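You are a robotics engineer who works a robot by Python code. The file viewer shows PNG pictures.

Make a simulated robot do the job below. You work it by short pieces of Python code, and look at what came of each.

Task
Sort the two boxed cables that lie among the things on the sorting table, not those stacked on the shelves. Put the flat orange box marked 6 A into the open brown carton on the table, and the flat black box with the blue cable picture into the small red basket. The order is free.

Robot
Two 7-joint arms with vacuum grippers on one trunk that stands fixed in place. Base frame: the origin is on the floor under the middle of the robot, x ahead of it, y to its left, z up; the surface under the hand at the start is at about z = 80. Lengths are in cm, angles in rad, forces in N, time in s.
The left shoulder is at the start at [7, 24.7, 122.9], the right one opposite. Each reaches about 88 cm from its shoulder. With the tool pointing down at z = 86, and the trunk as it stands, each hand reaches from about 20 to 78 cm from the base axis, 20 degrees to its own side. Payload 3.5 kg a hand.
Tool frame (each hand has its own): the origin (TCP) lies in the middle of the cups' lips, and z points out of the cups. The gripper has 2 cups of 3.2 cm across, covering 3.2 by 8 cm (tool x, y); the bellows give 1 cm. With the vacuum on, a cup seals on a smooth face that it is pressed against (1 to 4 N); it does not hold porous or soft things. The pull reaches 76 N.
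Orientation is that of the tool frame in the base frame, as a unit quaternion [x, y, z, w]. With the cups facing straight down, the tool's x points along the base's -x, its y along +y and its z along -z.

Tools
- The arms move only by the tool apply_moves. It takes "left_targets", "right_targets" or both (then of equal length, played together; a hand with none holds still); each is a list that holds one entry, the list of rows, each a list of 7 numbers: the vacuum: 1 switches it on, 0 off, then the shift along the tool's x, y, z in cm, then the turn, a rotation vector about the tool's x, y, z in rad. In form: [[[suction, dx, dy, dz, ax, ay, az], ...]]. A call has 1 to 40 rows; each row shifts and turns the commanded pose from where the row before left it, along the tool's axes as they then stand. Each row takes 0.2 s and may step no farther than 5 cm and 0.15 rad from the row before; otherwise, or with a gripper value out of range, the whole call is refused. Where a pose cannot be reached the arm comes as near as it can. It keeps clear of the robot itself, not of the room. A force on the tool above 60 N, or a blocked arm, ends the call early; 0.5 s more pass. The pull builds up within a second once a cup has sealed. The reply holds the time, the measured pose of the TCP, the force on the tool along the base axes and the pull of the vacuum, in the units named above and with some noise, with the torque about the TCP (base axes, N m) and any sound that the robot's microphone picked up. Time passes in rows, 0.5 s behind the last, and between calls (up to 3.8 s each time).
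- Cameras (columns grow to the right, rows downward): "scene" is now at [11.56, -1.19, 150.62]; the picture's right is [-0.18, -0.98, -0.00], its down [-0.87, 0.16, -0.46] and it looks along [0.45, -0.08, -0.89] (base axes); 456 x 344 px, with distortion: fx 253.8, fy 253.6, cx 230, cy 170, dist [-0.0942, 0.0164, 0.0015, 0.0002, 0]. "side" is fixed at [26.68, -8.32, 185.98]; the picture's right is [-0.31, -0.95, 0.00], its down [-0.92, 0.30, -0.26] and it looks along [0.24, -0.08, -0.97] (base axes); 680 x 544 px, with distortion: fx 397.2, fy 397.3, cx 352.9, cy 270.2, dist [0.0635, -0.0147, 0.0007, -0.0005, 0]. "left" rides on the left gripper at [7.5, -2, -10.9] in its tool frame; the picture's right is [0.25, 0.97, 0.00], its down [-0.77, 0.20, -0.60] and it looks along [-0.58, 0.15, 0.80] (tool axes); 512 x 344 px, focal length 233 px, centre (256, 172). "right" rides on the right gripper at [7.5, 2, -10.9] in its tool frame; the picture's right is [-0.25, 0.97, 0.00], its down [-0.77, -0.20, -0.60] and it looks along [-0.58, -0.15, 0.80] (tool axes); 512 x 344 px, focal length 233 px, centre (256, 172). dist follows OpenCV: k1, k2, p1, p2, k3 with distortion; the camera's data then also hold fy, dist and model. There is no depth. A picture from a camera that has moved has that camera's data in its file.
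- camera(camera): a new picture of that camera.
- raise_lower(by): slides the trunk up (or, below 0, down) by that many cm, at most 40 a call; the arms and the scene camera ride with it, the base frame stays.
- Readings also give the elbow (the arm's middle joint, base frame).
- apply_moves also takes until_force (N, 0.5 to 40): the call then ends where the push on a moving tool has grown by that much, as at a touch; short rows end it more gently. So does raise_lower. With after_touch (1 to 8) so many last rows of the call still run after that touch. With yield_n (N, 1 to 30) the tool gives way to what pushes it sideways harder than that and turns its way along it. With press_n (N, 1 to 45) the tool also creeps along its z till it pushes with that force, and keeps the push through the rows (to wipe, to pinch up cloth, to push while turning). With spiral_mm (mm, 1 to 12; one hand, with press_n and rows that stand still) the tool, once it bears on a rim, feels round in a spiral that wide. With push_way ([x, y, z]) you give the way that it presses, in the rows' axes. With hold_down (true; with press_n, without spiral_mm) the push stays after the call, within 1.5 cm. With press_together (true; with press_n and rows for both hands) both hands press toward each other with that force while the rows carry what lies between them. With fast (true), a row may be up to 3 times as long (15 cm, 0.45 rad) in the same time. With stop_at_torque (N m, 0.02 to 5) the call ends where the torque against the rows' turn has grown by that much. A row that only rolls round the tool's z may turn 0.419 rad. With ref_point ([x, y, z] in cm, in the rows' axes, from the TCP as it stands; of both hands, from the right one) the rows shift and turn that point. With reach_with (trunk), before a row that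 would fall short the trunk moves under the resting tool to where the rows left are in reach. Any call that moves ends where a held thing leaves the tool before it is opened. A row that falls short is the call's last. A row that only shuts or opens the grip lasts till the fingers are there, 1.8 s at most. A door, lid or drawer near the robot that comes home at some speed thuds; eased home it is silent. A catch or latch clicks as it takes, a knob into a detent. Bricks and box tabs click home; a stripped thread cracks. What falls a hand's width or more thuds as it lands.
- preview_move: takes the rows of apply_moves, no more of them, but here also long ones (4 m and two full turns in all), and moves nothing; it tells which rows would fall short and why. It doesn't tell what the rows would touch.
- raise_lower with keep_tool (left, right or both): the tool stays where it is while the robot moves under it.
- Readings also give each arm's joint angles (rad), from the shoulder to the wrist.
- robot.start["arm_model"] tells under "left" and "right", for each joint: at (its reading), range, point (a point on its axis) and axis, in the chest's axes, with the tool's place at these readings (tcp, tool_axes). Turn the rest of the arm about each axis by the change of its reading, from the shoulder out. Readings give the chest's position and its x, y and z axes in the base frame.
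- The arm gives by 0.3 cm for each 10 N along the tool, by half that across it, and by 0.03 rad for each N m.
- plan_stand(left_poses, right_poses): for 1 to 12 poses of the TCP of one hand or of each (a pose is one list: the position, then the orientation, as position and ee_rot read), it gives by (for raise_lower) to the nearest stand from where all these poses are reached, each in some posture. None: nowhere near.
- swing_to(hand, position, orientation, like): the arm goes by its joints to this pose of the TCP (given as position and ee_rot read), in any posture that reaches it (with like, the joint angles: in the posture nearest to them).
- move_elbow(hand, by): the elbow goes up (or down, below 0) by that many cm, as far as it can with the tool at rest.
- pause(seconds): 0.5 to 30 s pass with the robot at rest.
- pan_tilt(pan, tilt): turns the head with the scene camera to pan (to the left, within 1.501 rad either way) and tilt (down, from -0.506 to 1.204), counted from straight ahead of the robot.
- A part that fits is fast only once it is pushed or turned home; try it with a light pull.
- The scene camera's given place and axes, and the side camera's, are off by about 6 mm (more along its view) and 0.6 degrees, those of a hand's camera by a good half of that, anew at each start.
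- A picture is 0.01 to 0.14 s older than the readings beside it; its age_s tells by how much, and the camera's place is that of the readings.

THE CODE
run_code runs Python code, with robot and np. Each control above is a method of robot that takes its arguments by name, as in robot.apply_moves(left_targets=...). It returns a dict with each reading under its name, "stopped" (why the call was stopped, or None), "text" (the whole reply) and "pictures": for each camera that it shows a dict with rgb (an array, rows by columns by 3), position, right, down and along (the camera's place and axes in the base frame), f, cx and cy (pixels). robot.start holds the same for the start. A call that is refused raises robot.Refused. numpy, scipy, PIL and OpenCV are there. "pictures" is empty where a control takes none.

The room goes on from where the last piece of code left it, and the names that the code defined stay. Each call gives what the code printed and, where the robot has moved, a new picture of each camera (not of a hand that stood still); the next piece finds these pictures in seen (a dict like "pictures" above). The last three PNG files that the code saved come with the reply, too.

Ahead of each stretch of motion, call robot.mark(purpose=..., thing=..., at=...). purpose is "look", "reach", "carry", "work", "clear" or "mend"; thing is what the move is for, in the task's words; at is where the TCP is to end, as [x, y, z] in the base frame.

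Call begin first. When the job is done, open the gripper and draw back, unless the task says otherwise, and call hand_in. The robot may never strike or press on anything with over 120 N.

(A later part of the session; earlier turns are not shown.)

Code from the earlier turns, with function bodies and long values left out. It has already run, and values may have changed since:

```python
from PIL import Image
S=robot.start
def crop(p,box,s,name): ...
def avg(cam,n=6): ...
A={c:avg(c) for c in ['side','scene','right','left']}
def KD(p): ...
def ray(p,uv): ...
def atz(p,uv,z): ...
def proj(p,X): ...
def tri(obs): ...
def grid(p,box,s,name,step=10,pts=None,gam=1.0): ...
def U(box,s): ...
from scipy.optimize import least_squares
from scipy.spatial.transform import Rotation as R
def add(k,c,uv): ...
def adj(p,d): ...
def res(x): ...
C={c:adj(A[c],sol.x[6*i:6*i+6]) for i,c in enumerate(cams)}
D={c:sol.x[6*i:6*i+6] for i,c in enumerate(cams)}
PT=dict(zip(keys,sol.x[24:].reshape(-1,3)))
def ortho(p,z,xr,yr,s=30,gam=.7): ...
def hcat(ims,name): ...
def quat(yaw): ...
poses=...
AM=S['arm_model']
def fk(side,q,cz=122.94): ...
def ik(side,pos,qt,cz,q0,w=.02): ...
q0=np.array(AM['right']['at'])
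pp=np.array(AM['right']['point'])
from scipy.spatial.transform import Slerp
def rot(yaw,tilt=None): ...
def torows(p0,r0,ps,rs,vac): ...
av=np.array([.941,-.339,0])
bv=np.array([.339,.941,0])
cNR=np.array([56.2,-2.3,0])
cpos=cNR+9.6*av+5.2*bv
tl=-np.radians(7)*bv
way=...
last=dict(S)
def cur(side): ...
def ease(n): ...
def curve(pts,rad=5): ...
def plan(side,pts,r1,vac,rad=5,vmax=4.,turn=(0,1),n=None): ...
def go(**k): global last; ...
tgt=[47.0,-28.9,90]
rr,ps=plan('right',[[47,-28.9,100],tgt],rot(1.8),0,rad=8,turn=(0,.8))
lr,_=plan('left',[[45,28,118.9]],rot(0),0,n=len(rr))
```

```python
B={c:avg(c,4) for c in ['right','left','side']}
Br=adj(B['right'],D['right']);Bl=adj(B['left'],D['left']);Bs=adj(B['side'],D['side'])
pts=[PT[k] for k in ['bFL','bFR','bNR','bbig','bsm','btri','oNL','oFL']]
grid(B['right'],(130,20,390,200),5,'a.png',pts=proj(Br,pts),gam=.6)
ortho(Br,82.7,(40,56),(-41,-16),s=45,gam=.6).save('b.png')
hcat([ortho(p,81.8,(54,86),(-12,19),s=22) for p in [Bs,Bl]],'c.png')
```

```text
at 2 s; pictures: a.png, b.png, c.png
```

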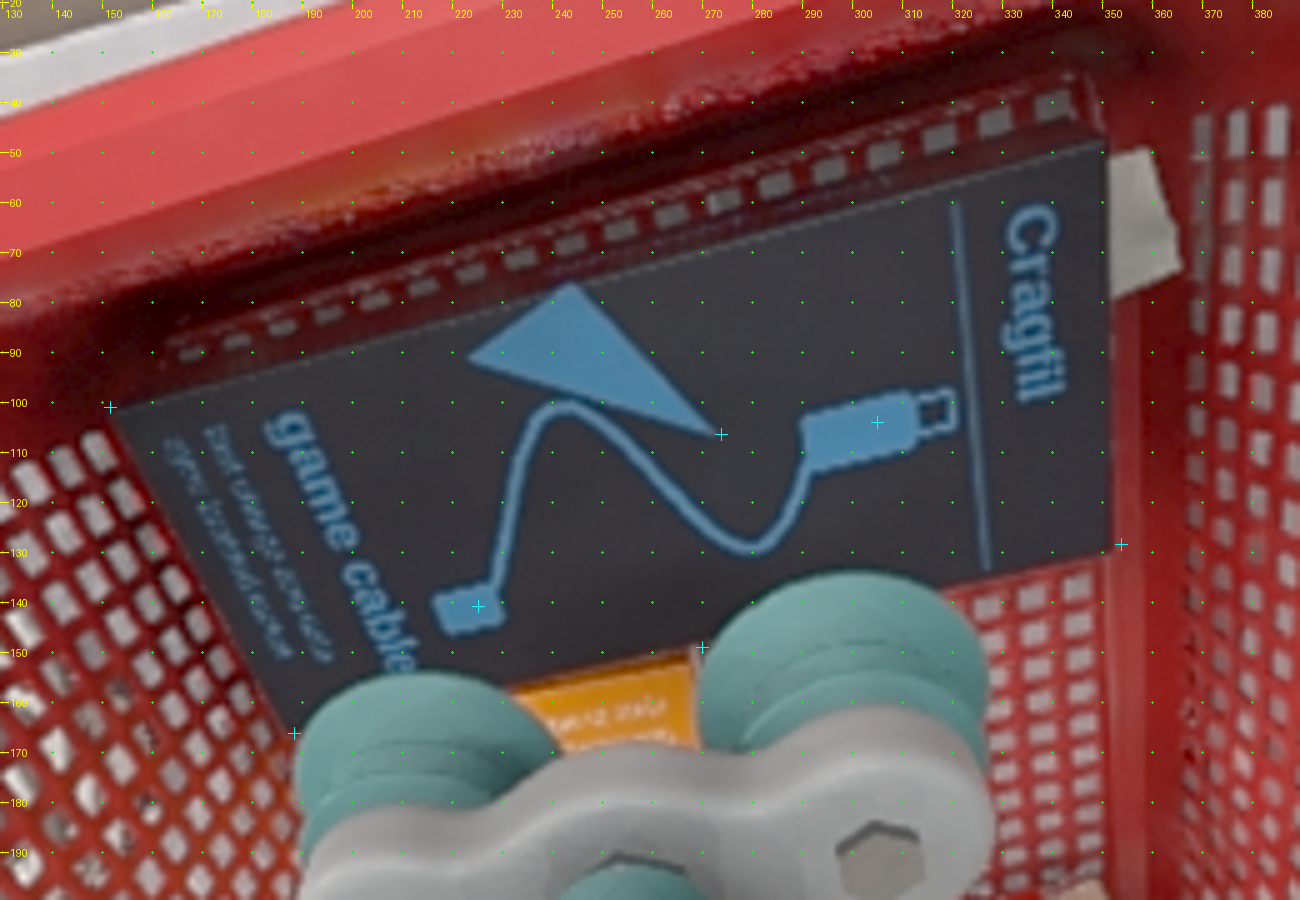

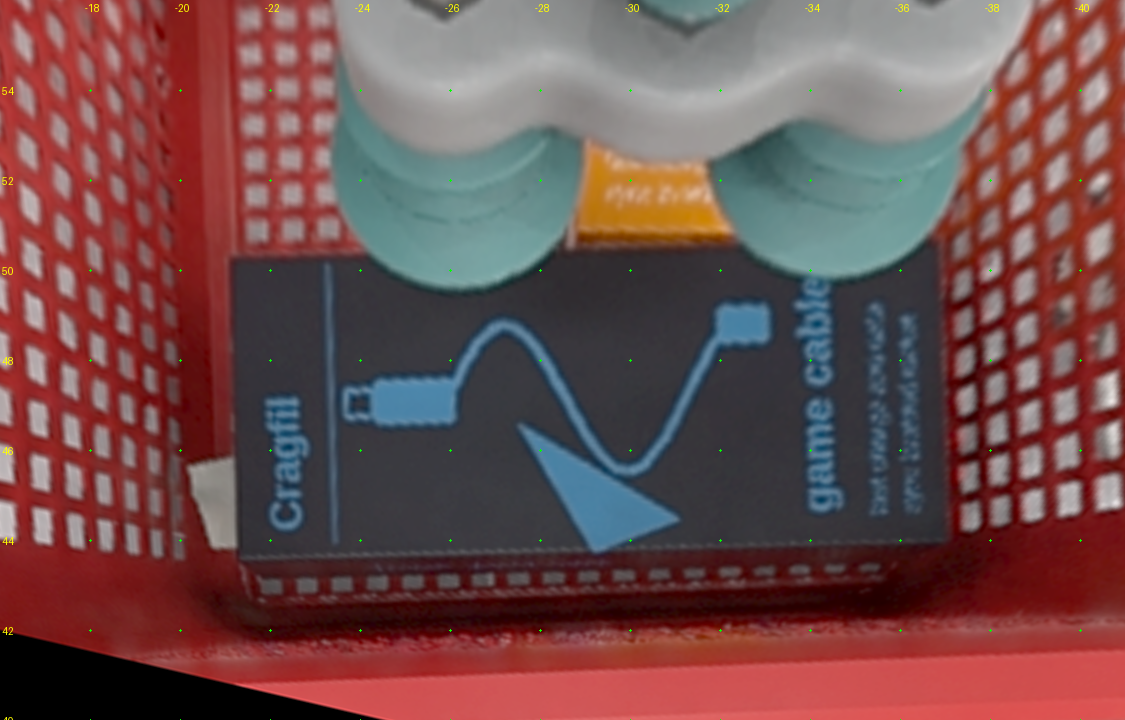

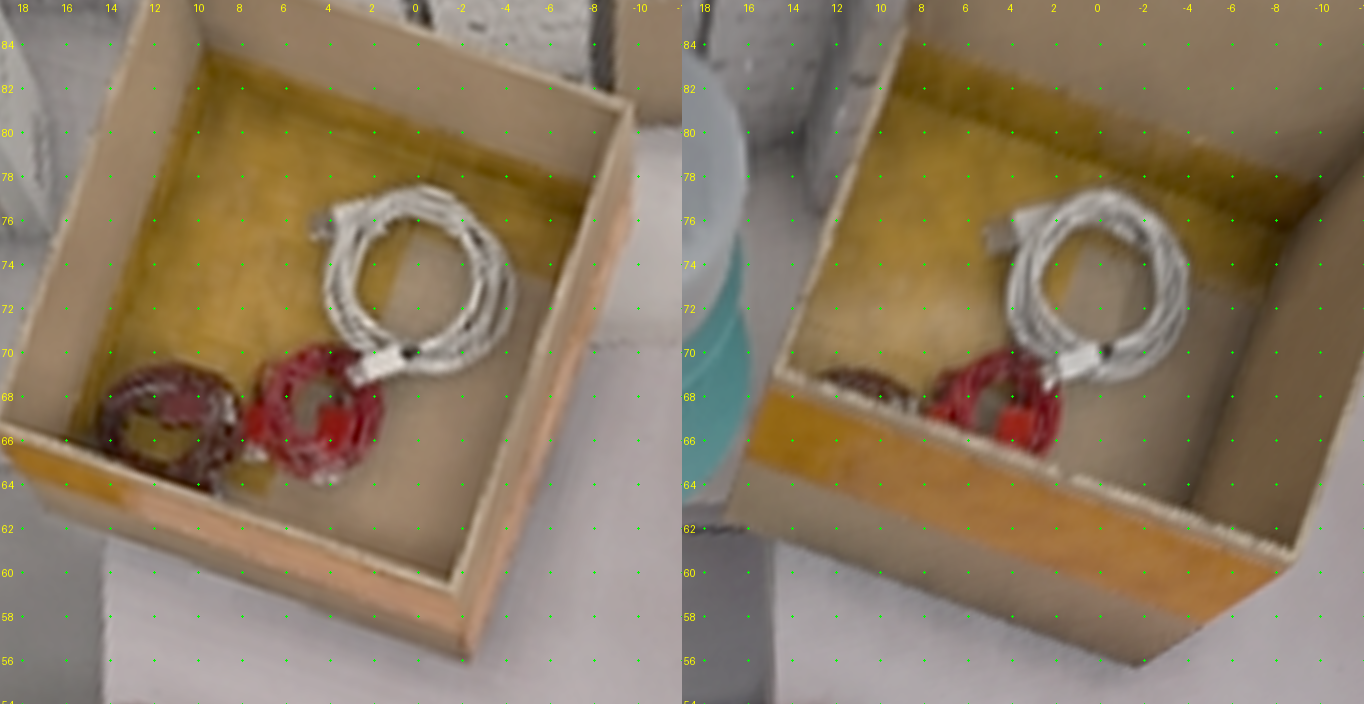

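```python
def short(r):
    print({k:r[k] for k in ['clock','stopped','right_position','right_ee_rot','right_contact_force','right_moment','right_pull']}); 
    for l in r['text'].split('\n'):
        if not l.startswith(('left','right','chest','head','trunk','clock')): print(l)
def go(**k):
    global last
    last=robot.apply_moves(**k);short(last);return last
rr,_=plan('right',[[47.1,-29.05,84.0]],rot(1.4),0,vmax=2.5)
go(right_targets=[rr])
go(right_targets=[[[1,0,0,.3,0,0,0]]*8],until_force=3)
last=robot.pause(seconds=.6);short(last)
```

```text
{'clock': 3.8, 'stopped': None, 'right_position': [47.04, -28.98, 83.95], 'right_ee_rot': [-0.013, 1.0, 0.0, -0.003], 'right_contact_force': [0.4, 0.1, -0.7], 'right_moment': [-0.03, 0.01, 0.02], 'right_pull': 0.0}
{'clock': 5.5, 'stopped': "stopped in row 6 (right hand): the force on the tool changed by as much as was asked; the commanded pose now lies on the row's line, as far along as the tool got", 'right_position': [47.08, -29.12, 82.69], 'right_ee_rot': [-0.013, 1.0, 0.0, -0.003], 'right_contact_force': [-0.4, 0.1, 0.7], 'right_moment': [-0.03, -0.01, 0.02], 'right_pull': 75.5}
stopped in row 6 (right hand): the force on the tool changed by as much as was asked; the commanded pose now lies on the row's line, as far along as the tool got
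{'clock': 6.1, 'stopped': None, 'right_position': [47.08, -29.12, 82.7], 'right_ee_rot': [-0.013, 1.0, 0.0, -0.002], 'right_contact_force': [-0.4, -0.5, -0.4], 'right_moment': [0.01, -0.01, 0.03], 'right_pull': 75.6}
at 6 s; pictures: scene, right, side
```

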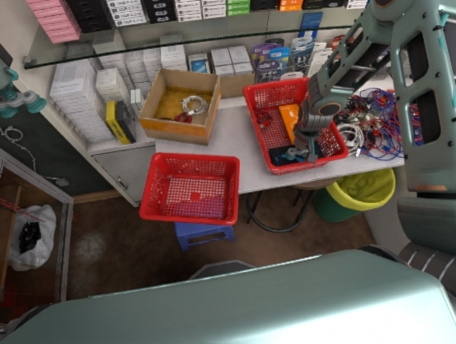

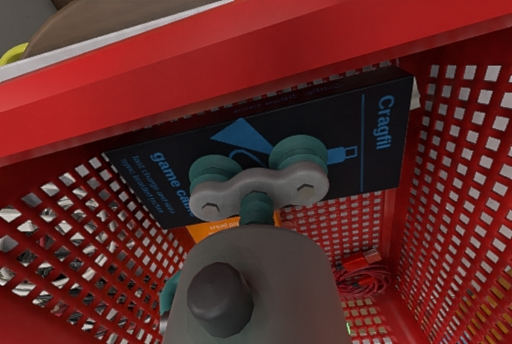

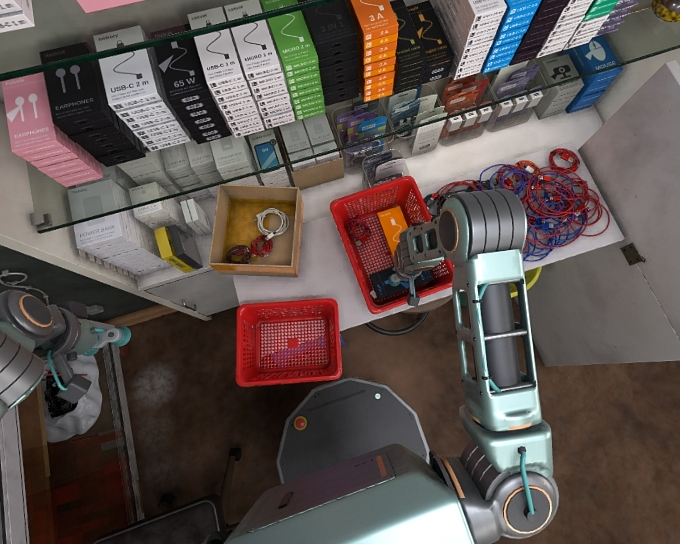

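```python
G1=seen['right']
sa=np.array([np.cos(np.radians(-14.5)),np.sin(np.radians(-14.5)),0]);sb=np.array([-sa[1],sa[0],0])
sp=np.array([39.43,3.72,0])+2.0*sa
print(sp)
rr,ps=plan('right',[[46.95,-29.1,98],[sp[0],sp[1],98],[sp[0],sp[1],90]],rot(-14.5),1,rad=[6,7],vmax=3.6,turn=(.25,.85))
print(ps.round(1),robot.preview_move(right_targets=[rr])['text'])
robot.mark(purpose='carry',thing='flat black box with the blue cable picture',at=[float(sp[0]),float(sp[1]),82.3])
go(right_targets=[rr]);
```

```text
[41.36629528  3.21923999  0.        ]
[[ 47.1 -29.1  83.5]
 [ 47.1 -29.1  84.9]
 [ 47.  -29.1  87. ]
 [ 47.  -29.1  89.6]
 [ 47.  -29.1  92.8]
 [ 46.8 -28.   96. ]
 [ 46.3 -25.2  97.8]
 [ 45.7 -21.8  98. ]
 [ 45.1 -18.4  98. ]
 [ 44.5 -15.   98. ]
 [ 43.9 -11.6  98. ]
 [ 43.3  -8.3  98. ]
 [ 42.8  -4.9  98. ]
 [ 42.2  -1.5  97.8]
 [ 41.7   1.3  96.4]
 [ 41.4   2.7  94.2]
 [ 41.4   3.2  92.2]
 [ 41.4   3.2  90.8]
 [ 41.4   3.2  90. ]] every row is in reach
{'clock': 10.3, 'stopped': None, 'right_position': [41.43, 3.23, 90.04], 'right_ee_rot': [0.126, 0.992, -0.001, 0.0], 'right_contact_force': [0.1, 0.3, -0.7], 'right_moment': [-0.01, 0.01, -0.02], 'right_pull': 75.5}
at 10 s; pictures: scene, right, side
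```

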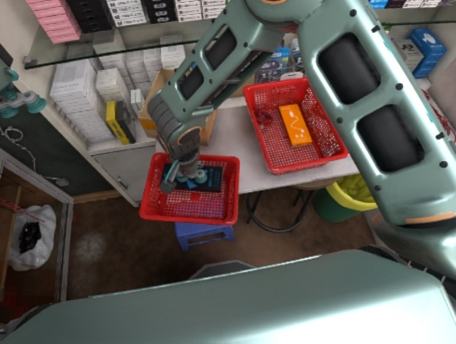

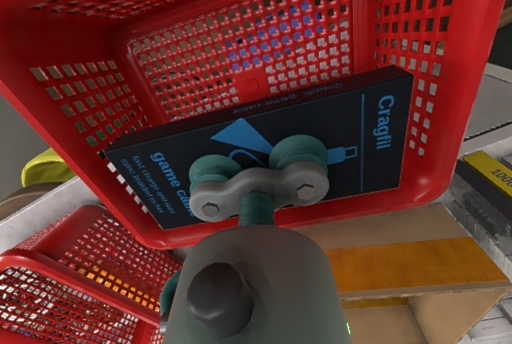

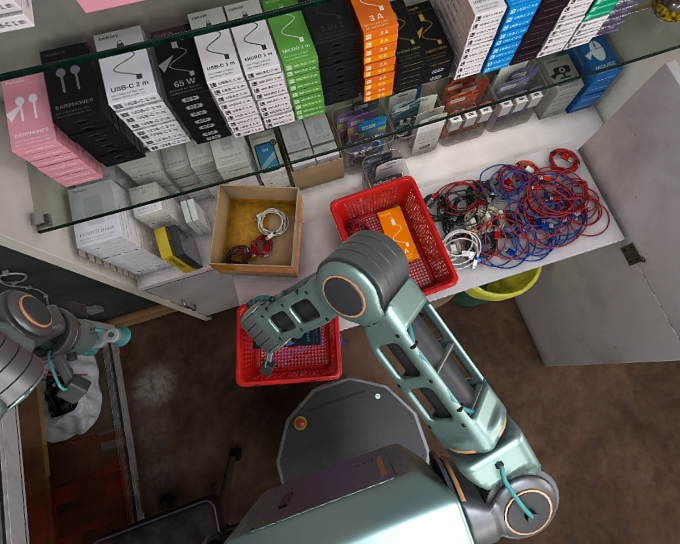

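```python
B={c:avg(c,4) for c in ['right','scene']}
Br=adj(B['right'],D['right']);Bc=adj(B['scene'],D['scene'])
ortho(Br,80.8,(28,52),(-10,18),s=30,gam=.6).save('b1.png')
ortho(Br,90.6,(34,48),(-7,13),s=35,gam=.5).save('b2.png')
hcat([Image.open('b1.png'),Image.open('b2.png')],'b.png')
grid(B['scene'],(130,70,360,235),5.5,'a.png',gam=.7,step=20)
grid(B['right'],(60,0,480,260),3,'c.png',gam=.55,step=20)
```

```text
at 10 s; pictures: b.png, a.png, c.png
```

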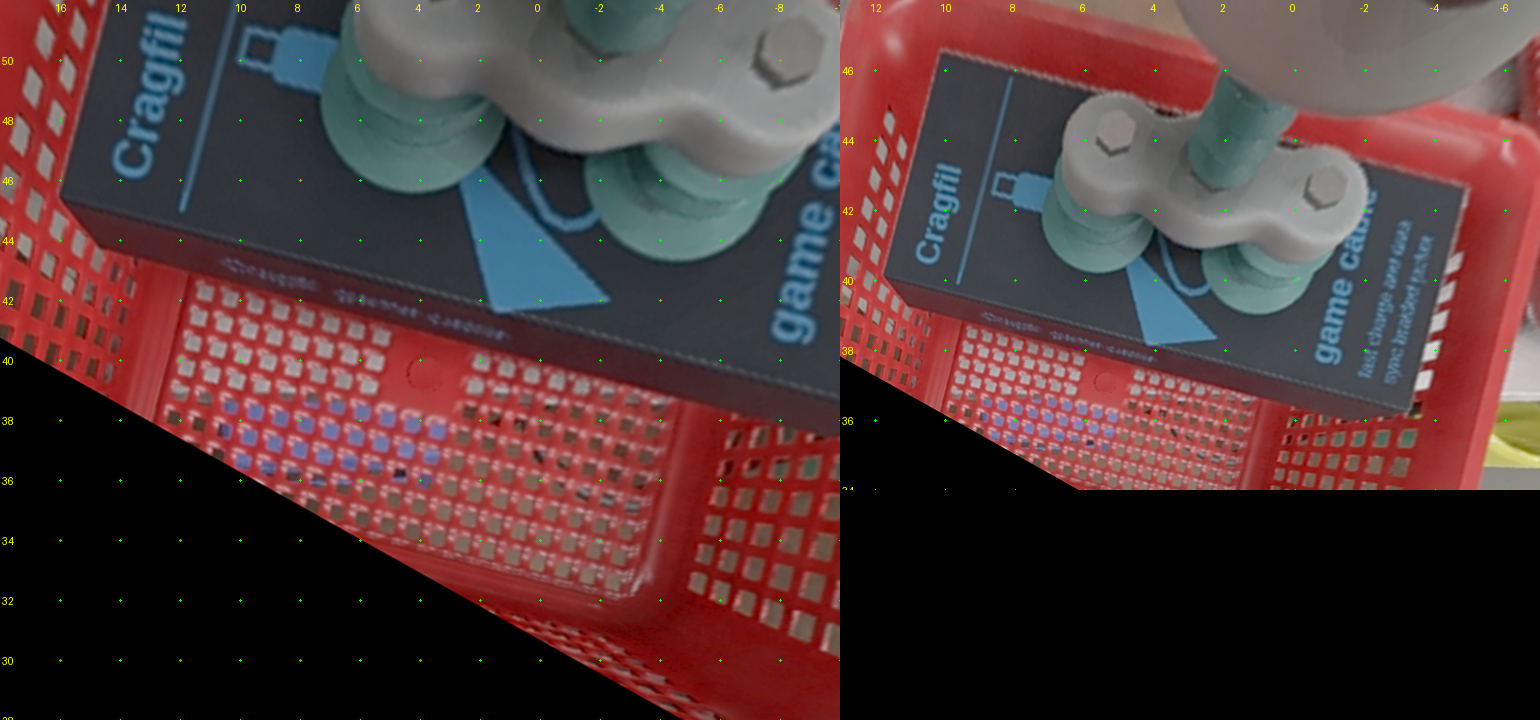

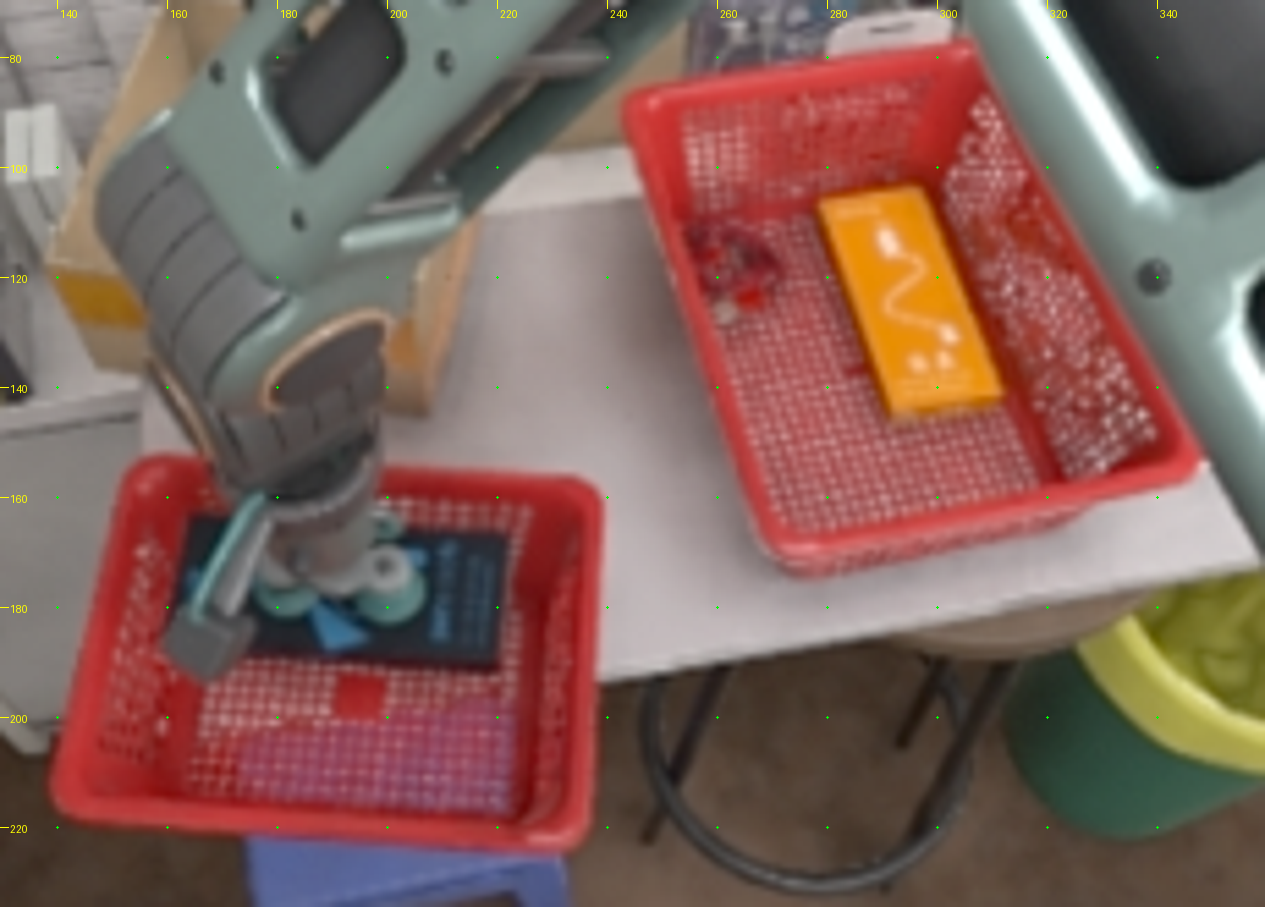

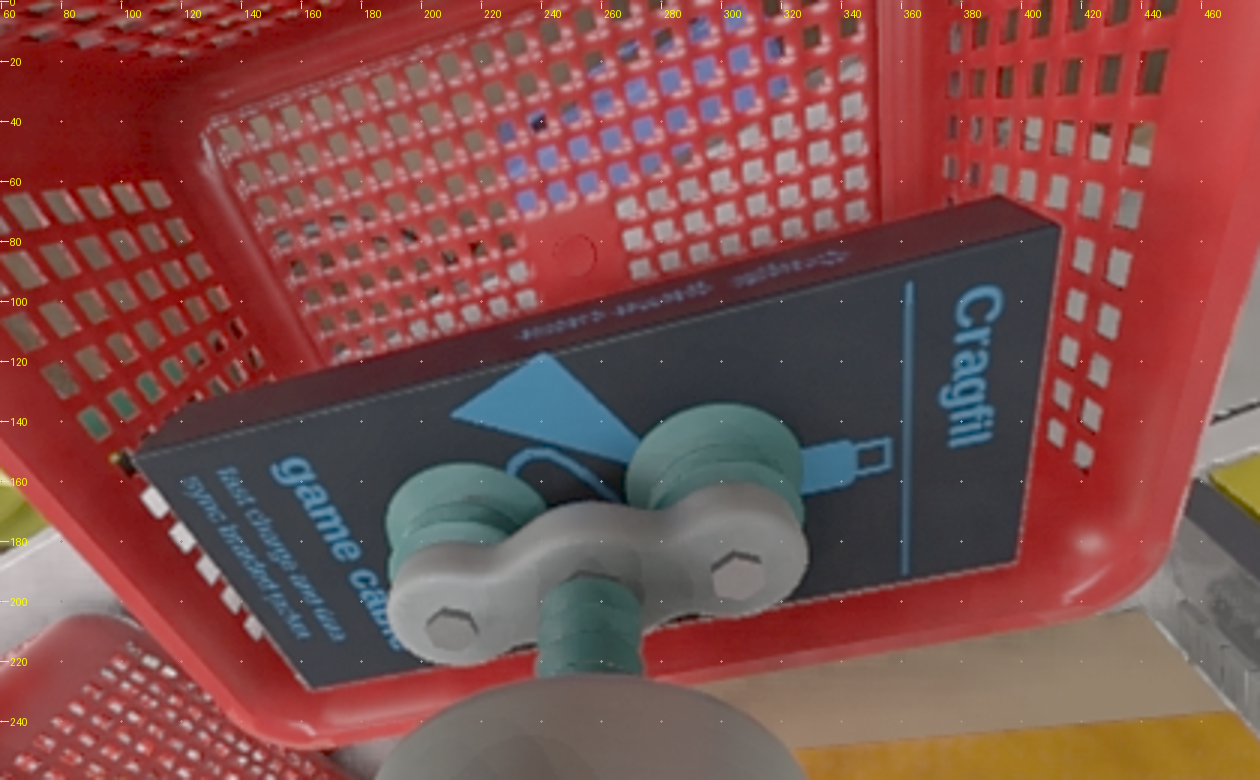

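```python
rr,_=plan('right',[[41.55,3.2,83.4]],rot(-14.5),1,vmax=2.2)
go(right_targets=[rr])
go(right_targets=[[[1,0,0,.2,0,0,0]]*10],until_force=2.5);
```

```text
{'clock': 11.6, 'stopped': None, 'right_position': [41.59, 3.29, 83.64], 'right_ee_rot': [0.126, 0.992, 0.002, -0.001], 'right_contact_force': [0.2, -0.9, 0.1], 'right_moment': [-0.03, 0.04, 0.05], 'right_pull': 75.5}
{'clock': 13.7, 'stopped': "stopped in row 8 (right hand): the force on the tool changed by as much as was asked; the commanded pose now lies on the row's line, as far along as the tool got", 'right_position': [41.61, 3.27, 82.49], 'right_ee_rot': [0.126, 0.992, 0.001, 0.0], 'right_contact_force': [0.9, -1.0, 0.5], 'right_moment': [-0.08, 0.01, 0.02], 'right_pull': 75.8}
stopped in row 8 (right hand): the force on the tool changed by as much as was asked; the commanded pose now lies on the row's line, as far along as the tool got
at 14 s; pictures: scene, right, side
```

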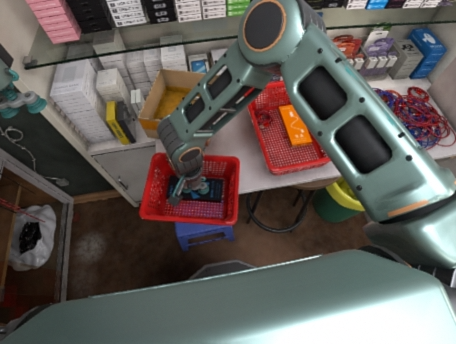

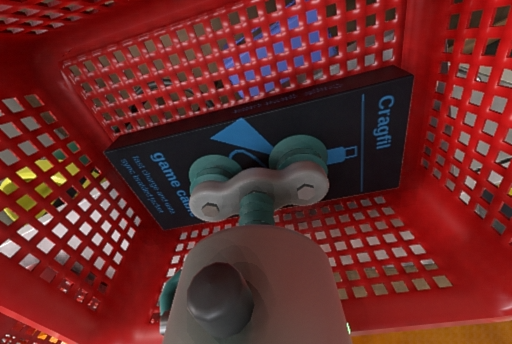

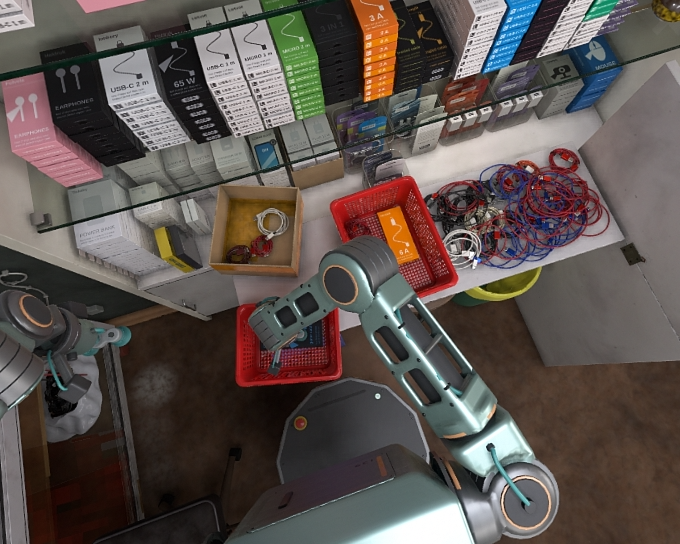

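```python
B={c:avg(c,4) for c in ['side','scene','right']}
def side_by(p,q,box,s,name,gam=.7):
    grid(p,box,s,'t1.tmp.png',gam=gam);grid(q,box,s,'t2.tmp.png',gam=gam);hcat([Image.open('t1.tmp.png'),Image.open('t2.tmp.png')],name)
    import os;os.remove('t1.tmp.png');os.remove('t2.tmp.png')
side_by(A['side'],B['side'],(225,285,355,395),5.5,'a.png')
side_by(A['scene'],B['scene'],(130,140,250,235),6,'b.png')
grid(B['right'],(40,0,480,260),3,'c.png',gam=.55,step=20)
```

```text
at 14 s; pictures: a.png, b.png, c.png
```

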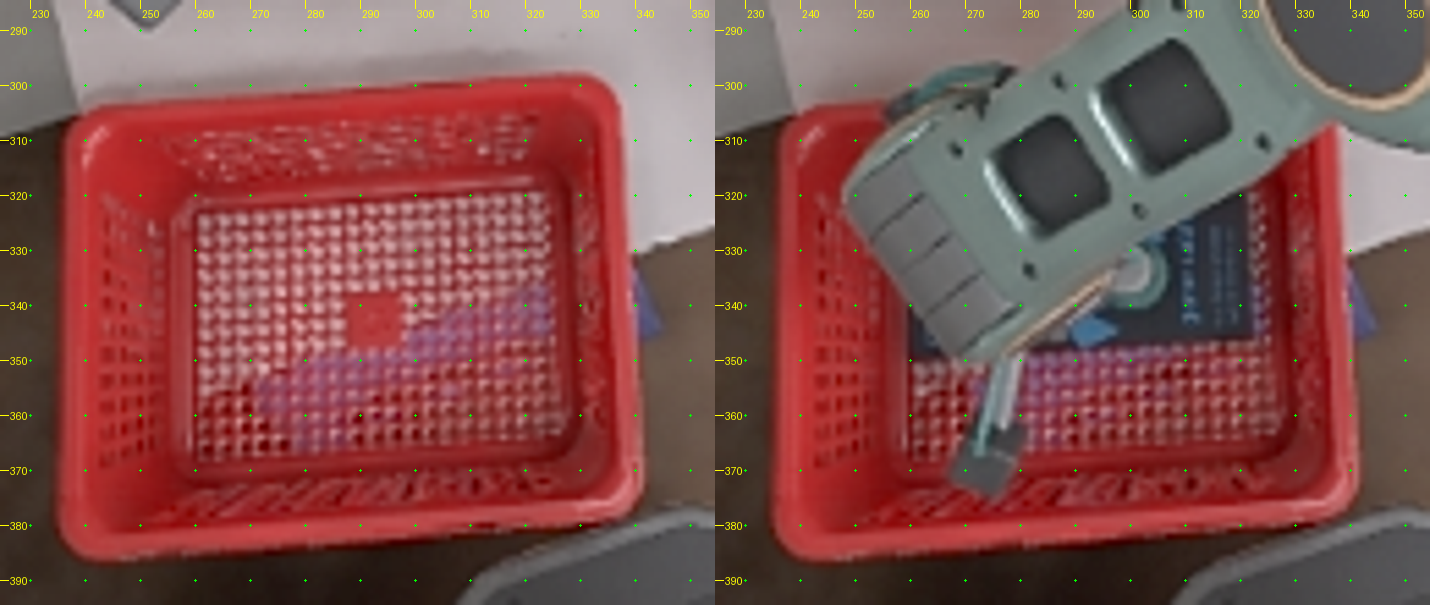

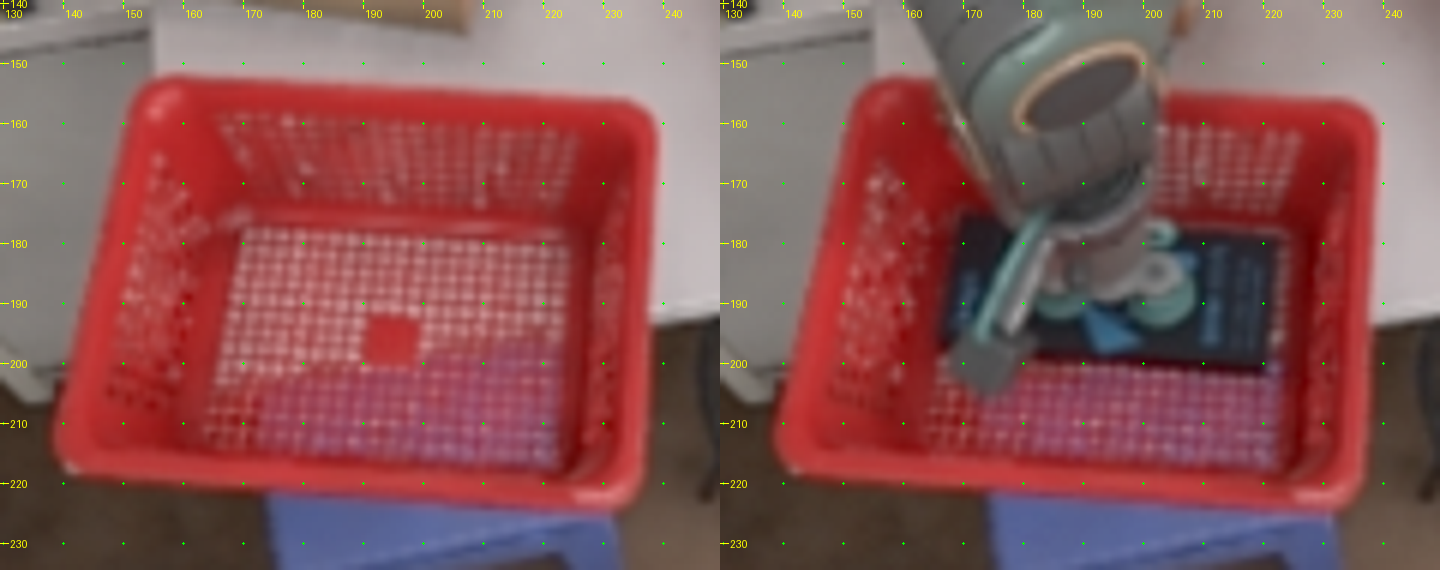

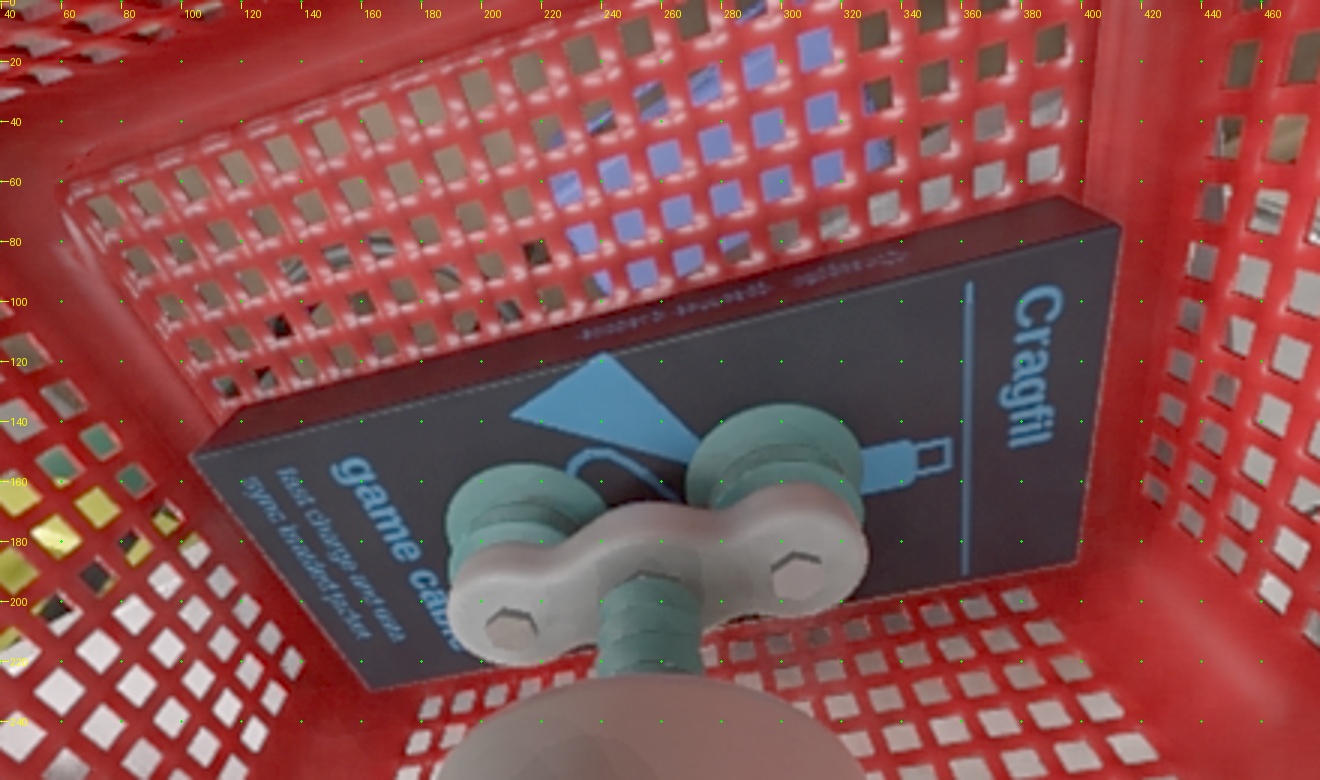

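```python
robot.mark(purpose='clear',thing='flat black box with the blue cable picture',at=[41.6,3.3,82.5])
go(right_targets=[[[0,0,0,0,0,0,0]]*2])
if last['right_pull']<1:
    rr,ps=plan('right',[[41.7,3.2,97],[58.5,-31.9,97],[58.5,-31.9,89]],rot(-90),0,rad=[7,6],vmax=4,turn=(.17,.88))
    pv=robot.preview_move(right_targets=[rr])['text'];print(ps.round(1),pv)
    if pv.startswith('every row'):
        robot.mark(purpose='reach',thing='flat orange box marked 6 A',at=[58.5,-31.9,82.6])
        go(right_targets=[rr])
```

```text
{'clock': 14.8, 'stopped': None, 'right_position': [41.56, 3.25, 82.46], 'right_ee_rot': [0.126, 0.992, 0.002, -0.001], 'right_contact_force': [0.4, -0.8, -0.3], 'right_moment': [0.06, 0.0, 0.01], 'right_pull': 0.1}
[[ 41.6   3.2  83.4]
 [ 41.6   3.2  84.9]
 [ 41.6   3.2  87.2]
 [ 41.6   3.2  90.1]
 [ 41.9   2.6  93.6]
 [ 43.1   0.3  96.2]
 [ 44.7  -3.   97. ]
 [ 46.3  -6.4  97. ]
 [ 47.9  -9.8  97. ]
 [ 49.6 -13.3  97. ]
 [ 51.2 -16.7  97. ]
 [ 52.9 -20.1  97. ]
 [ 54.5 -23.6  97. ]
 [ 56.1 -27.   97. ]
 [ 57.6 -30.   96. ]
 [ 58.3 -31.5  93.7]
 [ 58.5 -31.9  91.5]
 [ 58.5 -31.9  89.9]
 [ 58.5 -31.9  89. ]] every row is in reach
{'clock': 19.0, 'stopped': None, 'right_position': [58.38, -31.91, 88.79], 'right_ee_rot': [0.708, 0.706, 0.001, 0.001], 'right_contact_force': [0.0, 0.7, -0.7], 'right_moment': [-0.02, -0.01, 0.01], 'right_pull': 0.1}
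at 19 s; pictures: scene, right, side
```

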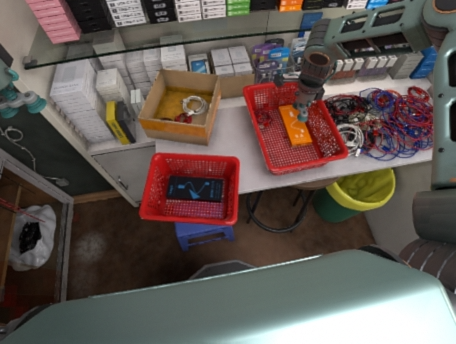

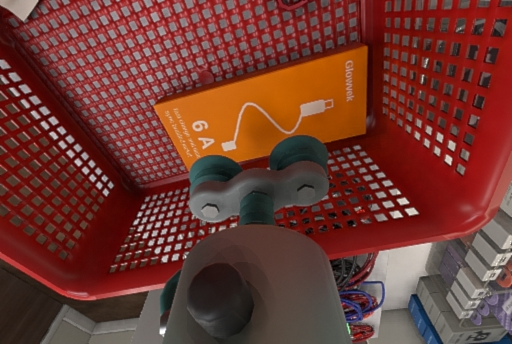

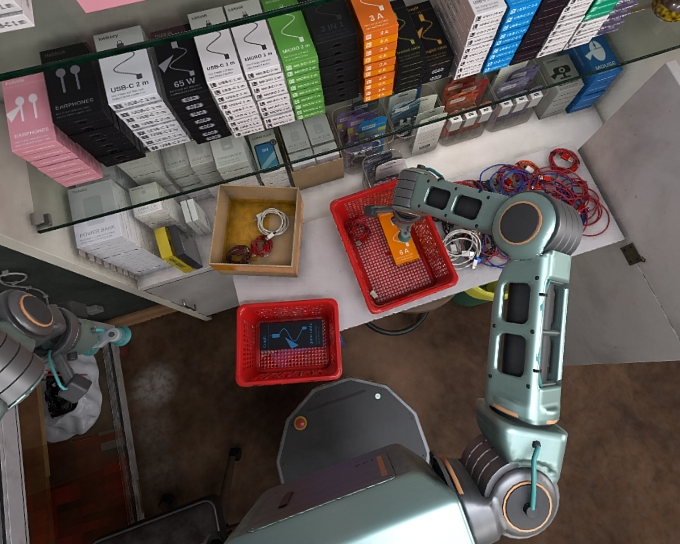

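```python
B={c:avg(c,4) for c in ['right','left','side','scene']}
def adjh(c,p):
    # the mount's error rides with the hand
    M0=np.stack([A[c][k] for k in ['right','down','along']],1);M1=np.stack([p[k] for k in ['right','down','along']],1)
    T=M1@M0.T;return adj(p,np.r_[T@D[c][:3],T@D[c][3:]])
Br=adjh('right',B['right']);Bl=adjh('left',B['left']);Bs=adj(B['side'],D['side']);Bc=adj(B['scene'],D['scene'])
hcat([ortho(p,82.7,(48,70),(-38,-25),s=40,gam=.7) for p in [Br,B['right']]],'a.png')
ims=[]
for z in [81.2,82,82.8]:
    ims.append([ortho(p,z,(62,80),(-6,10),s=22) for p in [Bs,Bl,C['right'],Bc]])
o=Image.new('RGB',(4*ims[0][0].width,3*ims[0][0].height))
for i,r in enumerate(ims):
    for j,im in enumerate(r): o.paste(im,(j*im.width,i*im.height))
o.save('b.png')
```

```text
at 19 s; pictures: a.png, b.png
```

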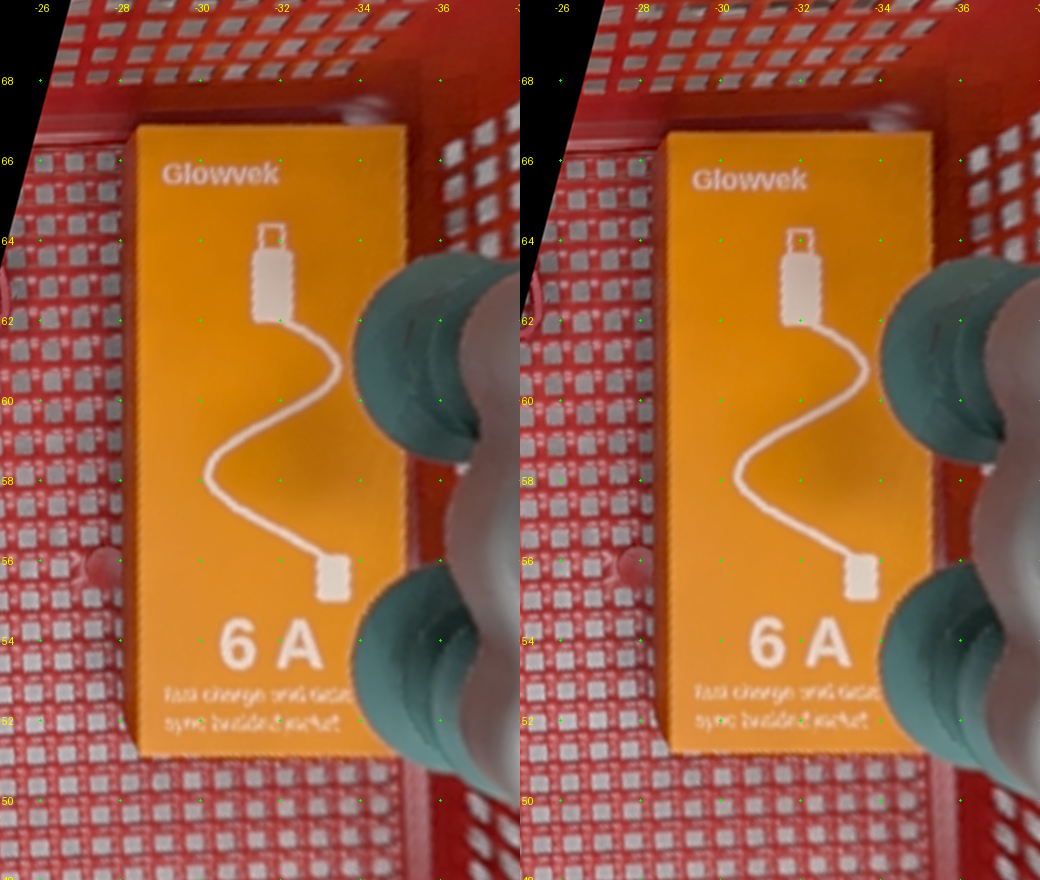

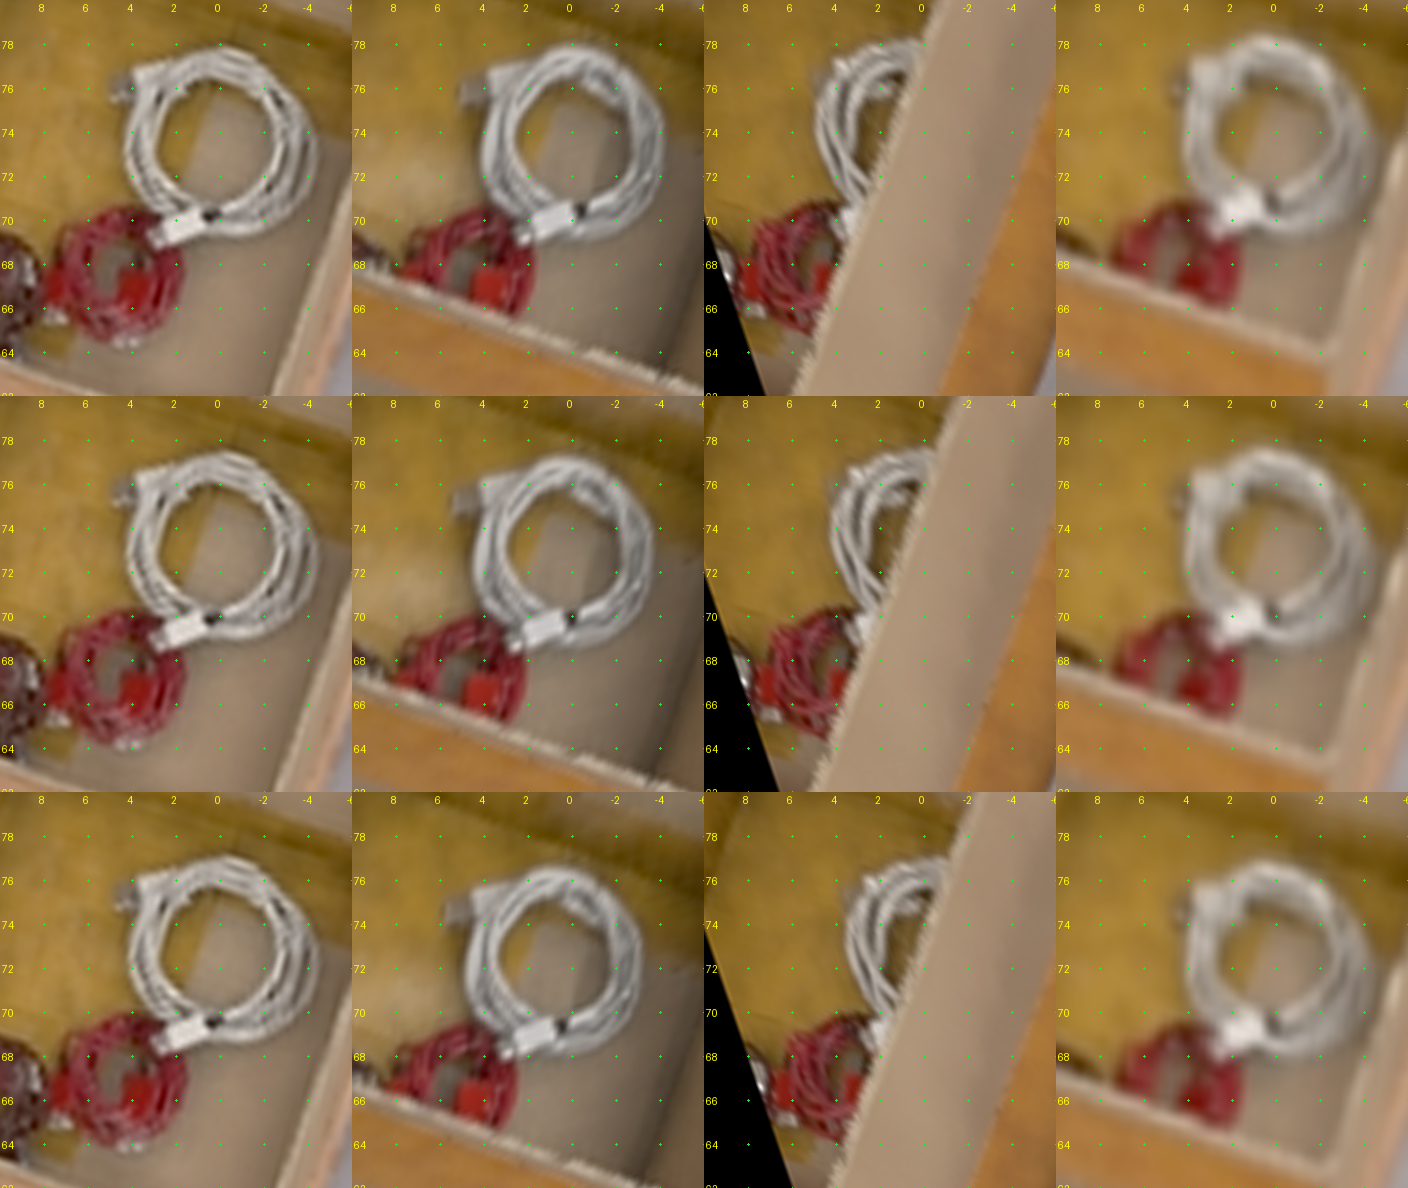

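```python
for off,a,b,t in [(1.3,9.8,7.5,0),(1.3,9.8,7.5,2),(1.3,9.8,7.0,0),(2,9.8,7.5,0)]:
    cp_=cNR+(a-off)*av+b*bv;tl=-np.radians(t)*bv
    way=[([59-off,-31.85,82.5],rot(-90)),([59-off,-31.85,97],rot(-90)),([cp_[0],cp_[1],97],rot(-109.8,tl)),([cp_[0],cp_[1],84],rot(-109.8,tl)),([cp_[0],cp_[1],82.2],rot(-109.8,tl))]
    p0,r0=cur('right')
    rr=torows(p0,r0,[w[0] for w in way],[w[1] for w in way],0)
    print(off,a,b,t,cp_.round(1),robot.preview_move(right_targets=[rr])['text'])
    print(ik('right',np.array(way[3][0]),way[3][1].as_quat(),122.94,np.array(last['right_joint angles'])))
```

```text
1.3 9.8 7.5 0 [66.7  1.9  0. ] right hand would fall short: row 5 (row 5: joint 2 at its end (1 is at the shoulder); short by 1.6 cm and 0.0 rad; another posture of the arm reaches the last pose; with reach_with the robot looks for a place from which the rows are in reach)
(array([ 1.55257978, -0.37143   ,  0.31449223,  0.58654494,  0.49188293,
       -0.88582875,  1.8828681 ]), np.float64(1.1483796253393033))
1.3 9.8 7.5 2 [66.7  1.9  0. ] right hand would fall short: row 4, 5 (row 4: joint 2 at its end (1 is at the shoulder); short by 0.4 cm and 0.0 rad; the last pose is in reach with the trunk moved by -5.0 cm; with reach_with the robot looks for a place from which the rows are in reach)
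(array([ 1.55443942, -0.37143   ,  0.37446382,  0.59696311,  0.5868757 ,
       -0.81926926,  1.81112189]), np.float64(1.0518133695951686))
1.3 9.8 7.0 0 [66.6  1.4  0. ] every row is in reach
(array([ 1.55188222, -0.37143   ,  0.30542945,  0.58608528,  0.48987768,
       -0.8923281 ,  1.88457871]), np.float64(0.8023277802619478))
2 9.8 7.5 0 [66.1  2.1  0. ] right hand would fall short: row 5 (row 5: joint 2 at its end (1 is at the shoulder); short by 1.9 cm and 0.0 rad; the last pose is in reach with the trunk moved by -5.0 cm; with reach_with the robot looks for a place from which the rows are in reach)
(array([ 1.55904267, -0.37143   ,  0.36200755,  0.60590968,  0.55405899,
       -0.85666574,  1.8401416 ]), np.float64(0.9792035036678924))
at 19 s; pictures: scene, side
```

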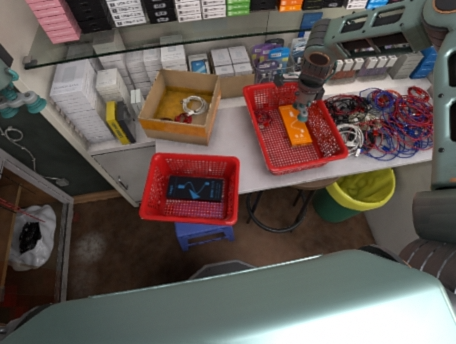

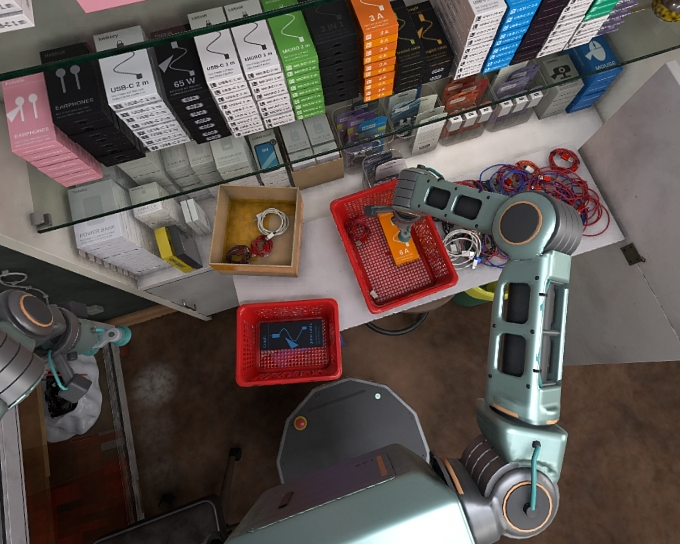

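```python
robot.mark(purpose='reach',thing='flat orange box marked 6 A',at=[57.8,-31.85,82.6])
rr,_=plan('right',[[57.8,-31.85,83.8]],rot(-90),0,vmax=2.5)
go(right_targets=[rr])
go(right_targets=[[[1,0,0,.3,0,0,0]]*8],until_force=3);
```

```text
{'clock': 20.0, 'stopped': None, 'right_position': [57.86, -31.92, 83.97], 'right_ee_rot': [0.708, 0.706, 0.001, 0.001], 'right_contact_force': [-0.7, 0.8, -1.1], 'right_moment': [-0.03, 0.03, -0.01], 'right_pull': 0.0}
{'clock': 21.7, 'stopped': "stopped in row 6 (right hand): the force on the tool changed by as much as was asked; the commanded pose now lies on the row's line, as far along as the tool got", 'right_position': [57.9, -31.77, 82.64], 'right_ee_rot': [0.708, 0.706, -0.001, -0.002], 'right_contact_force': [1.0, -0.6, -0.4], 'right_moment': [-0.05, 0.05, 0.0], 'right_pull': 75.1}
stopped in row 6 (right hand): the force on the tool changed by as much as was asked; the commanded pose now lies on the row's line, as far along as the tool got
at 22 s; pictures: scene, right, side
```

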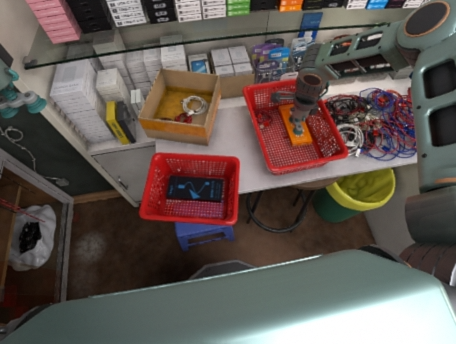

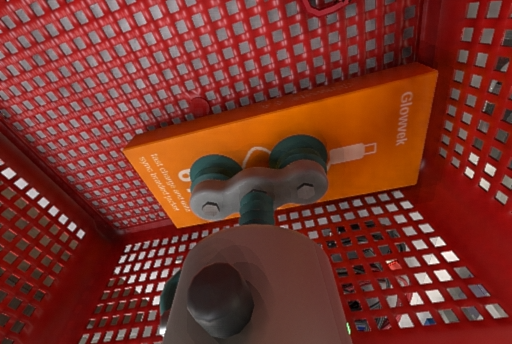

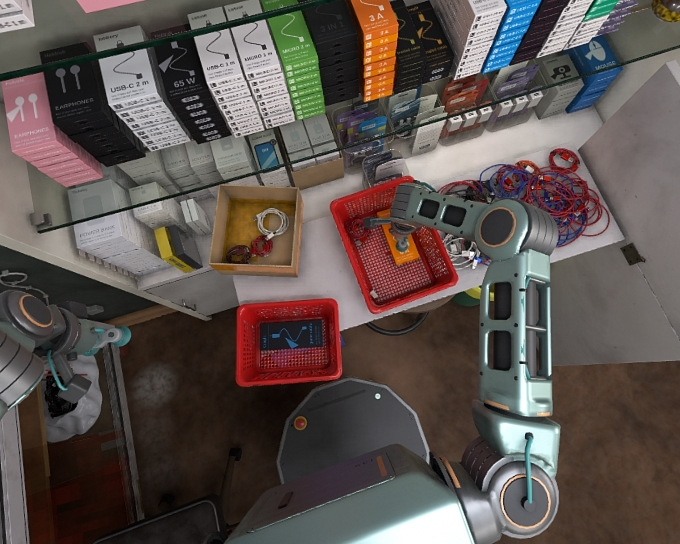

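```python
cp_=cNR+(9.9-1.15)*av+7.5*bv;print(cp_)
rr,ps=plan('right',[[57.6,-31.6,97.5],[cp_[0],cp_[1],96]],rot(-109.8),1,rad=6,vmax=3.5,turn=(.3,.9))
pv=robot.preview_move(right_targets=[rr])['text'];print(ps.round(1),pv)
if pv.startswith('every row'):
    robot.mark(purpose='carry',thing='flat orange box marked 6 A',at=[float(cp_[0]),float(cp_[1]),83.8])
    go(right_targets=[rr]);print(last['right_joint angles'],last['chest position'])
```

```text
[66.97625  1.79125  0.     ]
[[ 57.9 -31.8  83.5]
 [ 57.9 -31.7  84.9]
 [ 57.8 -31.7  86.9]
 [ 57.8 -31.7  89.6]
 [ 57.7 -31.6  92.9]
 [ 58.  -30.2  95.9]
 [ 58.8 -27.3  97.2]
 [ 59.7 -24.1  97.2]
 [ 60.6 -20.9  97. ]
 [ 61.5 -17.7  96.9]
 [ 62.4 -14.5  96.7]
 [ 63.3 -11.3  96.6]
 [ 64.2  -8.1  96.4]
 [ 65.1  -4.9  96.3]
 [ 65.8  -2.3  96.2]
 [ 66.4  -0.4  96.1]
 [ 66.8   1.   96. ]
 [ 67.    1.8  96. ]] every row is in reach
{'clock': 25.9, 'stopped': None, 'right_position': [66.58, 1.74, 95.97], 'right_ee_rot': [0.817, 0.577, 0.001, 0.003], 'right_contact_force': [0.2, -0.3, -0.3], 'right_moment': [0.03, -0.01, -0.03], 'right_pull': 75.5}
[1.726, -0.389, 0.518, 0.548, 0.915, -0.976, 1.55] [-0.04, 0.03, 122.96]
at 26 s; pictures: scene, right, side
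```

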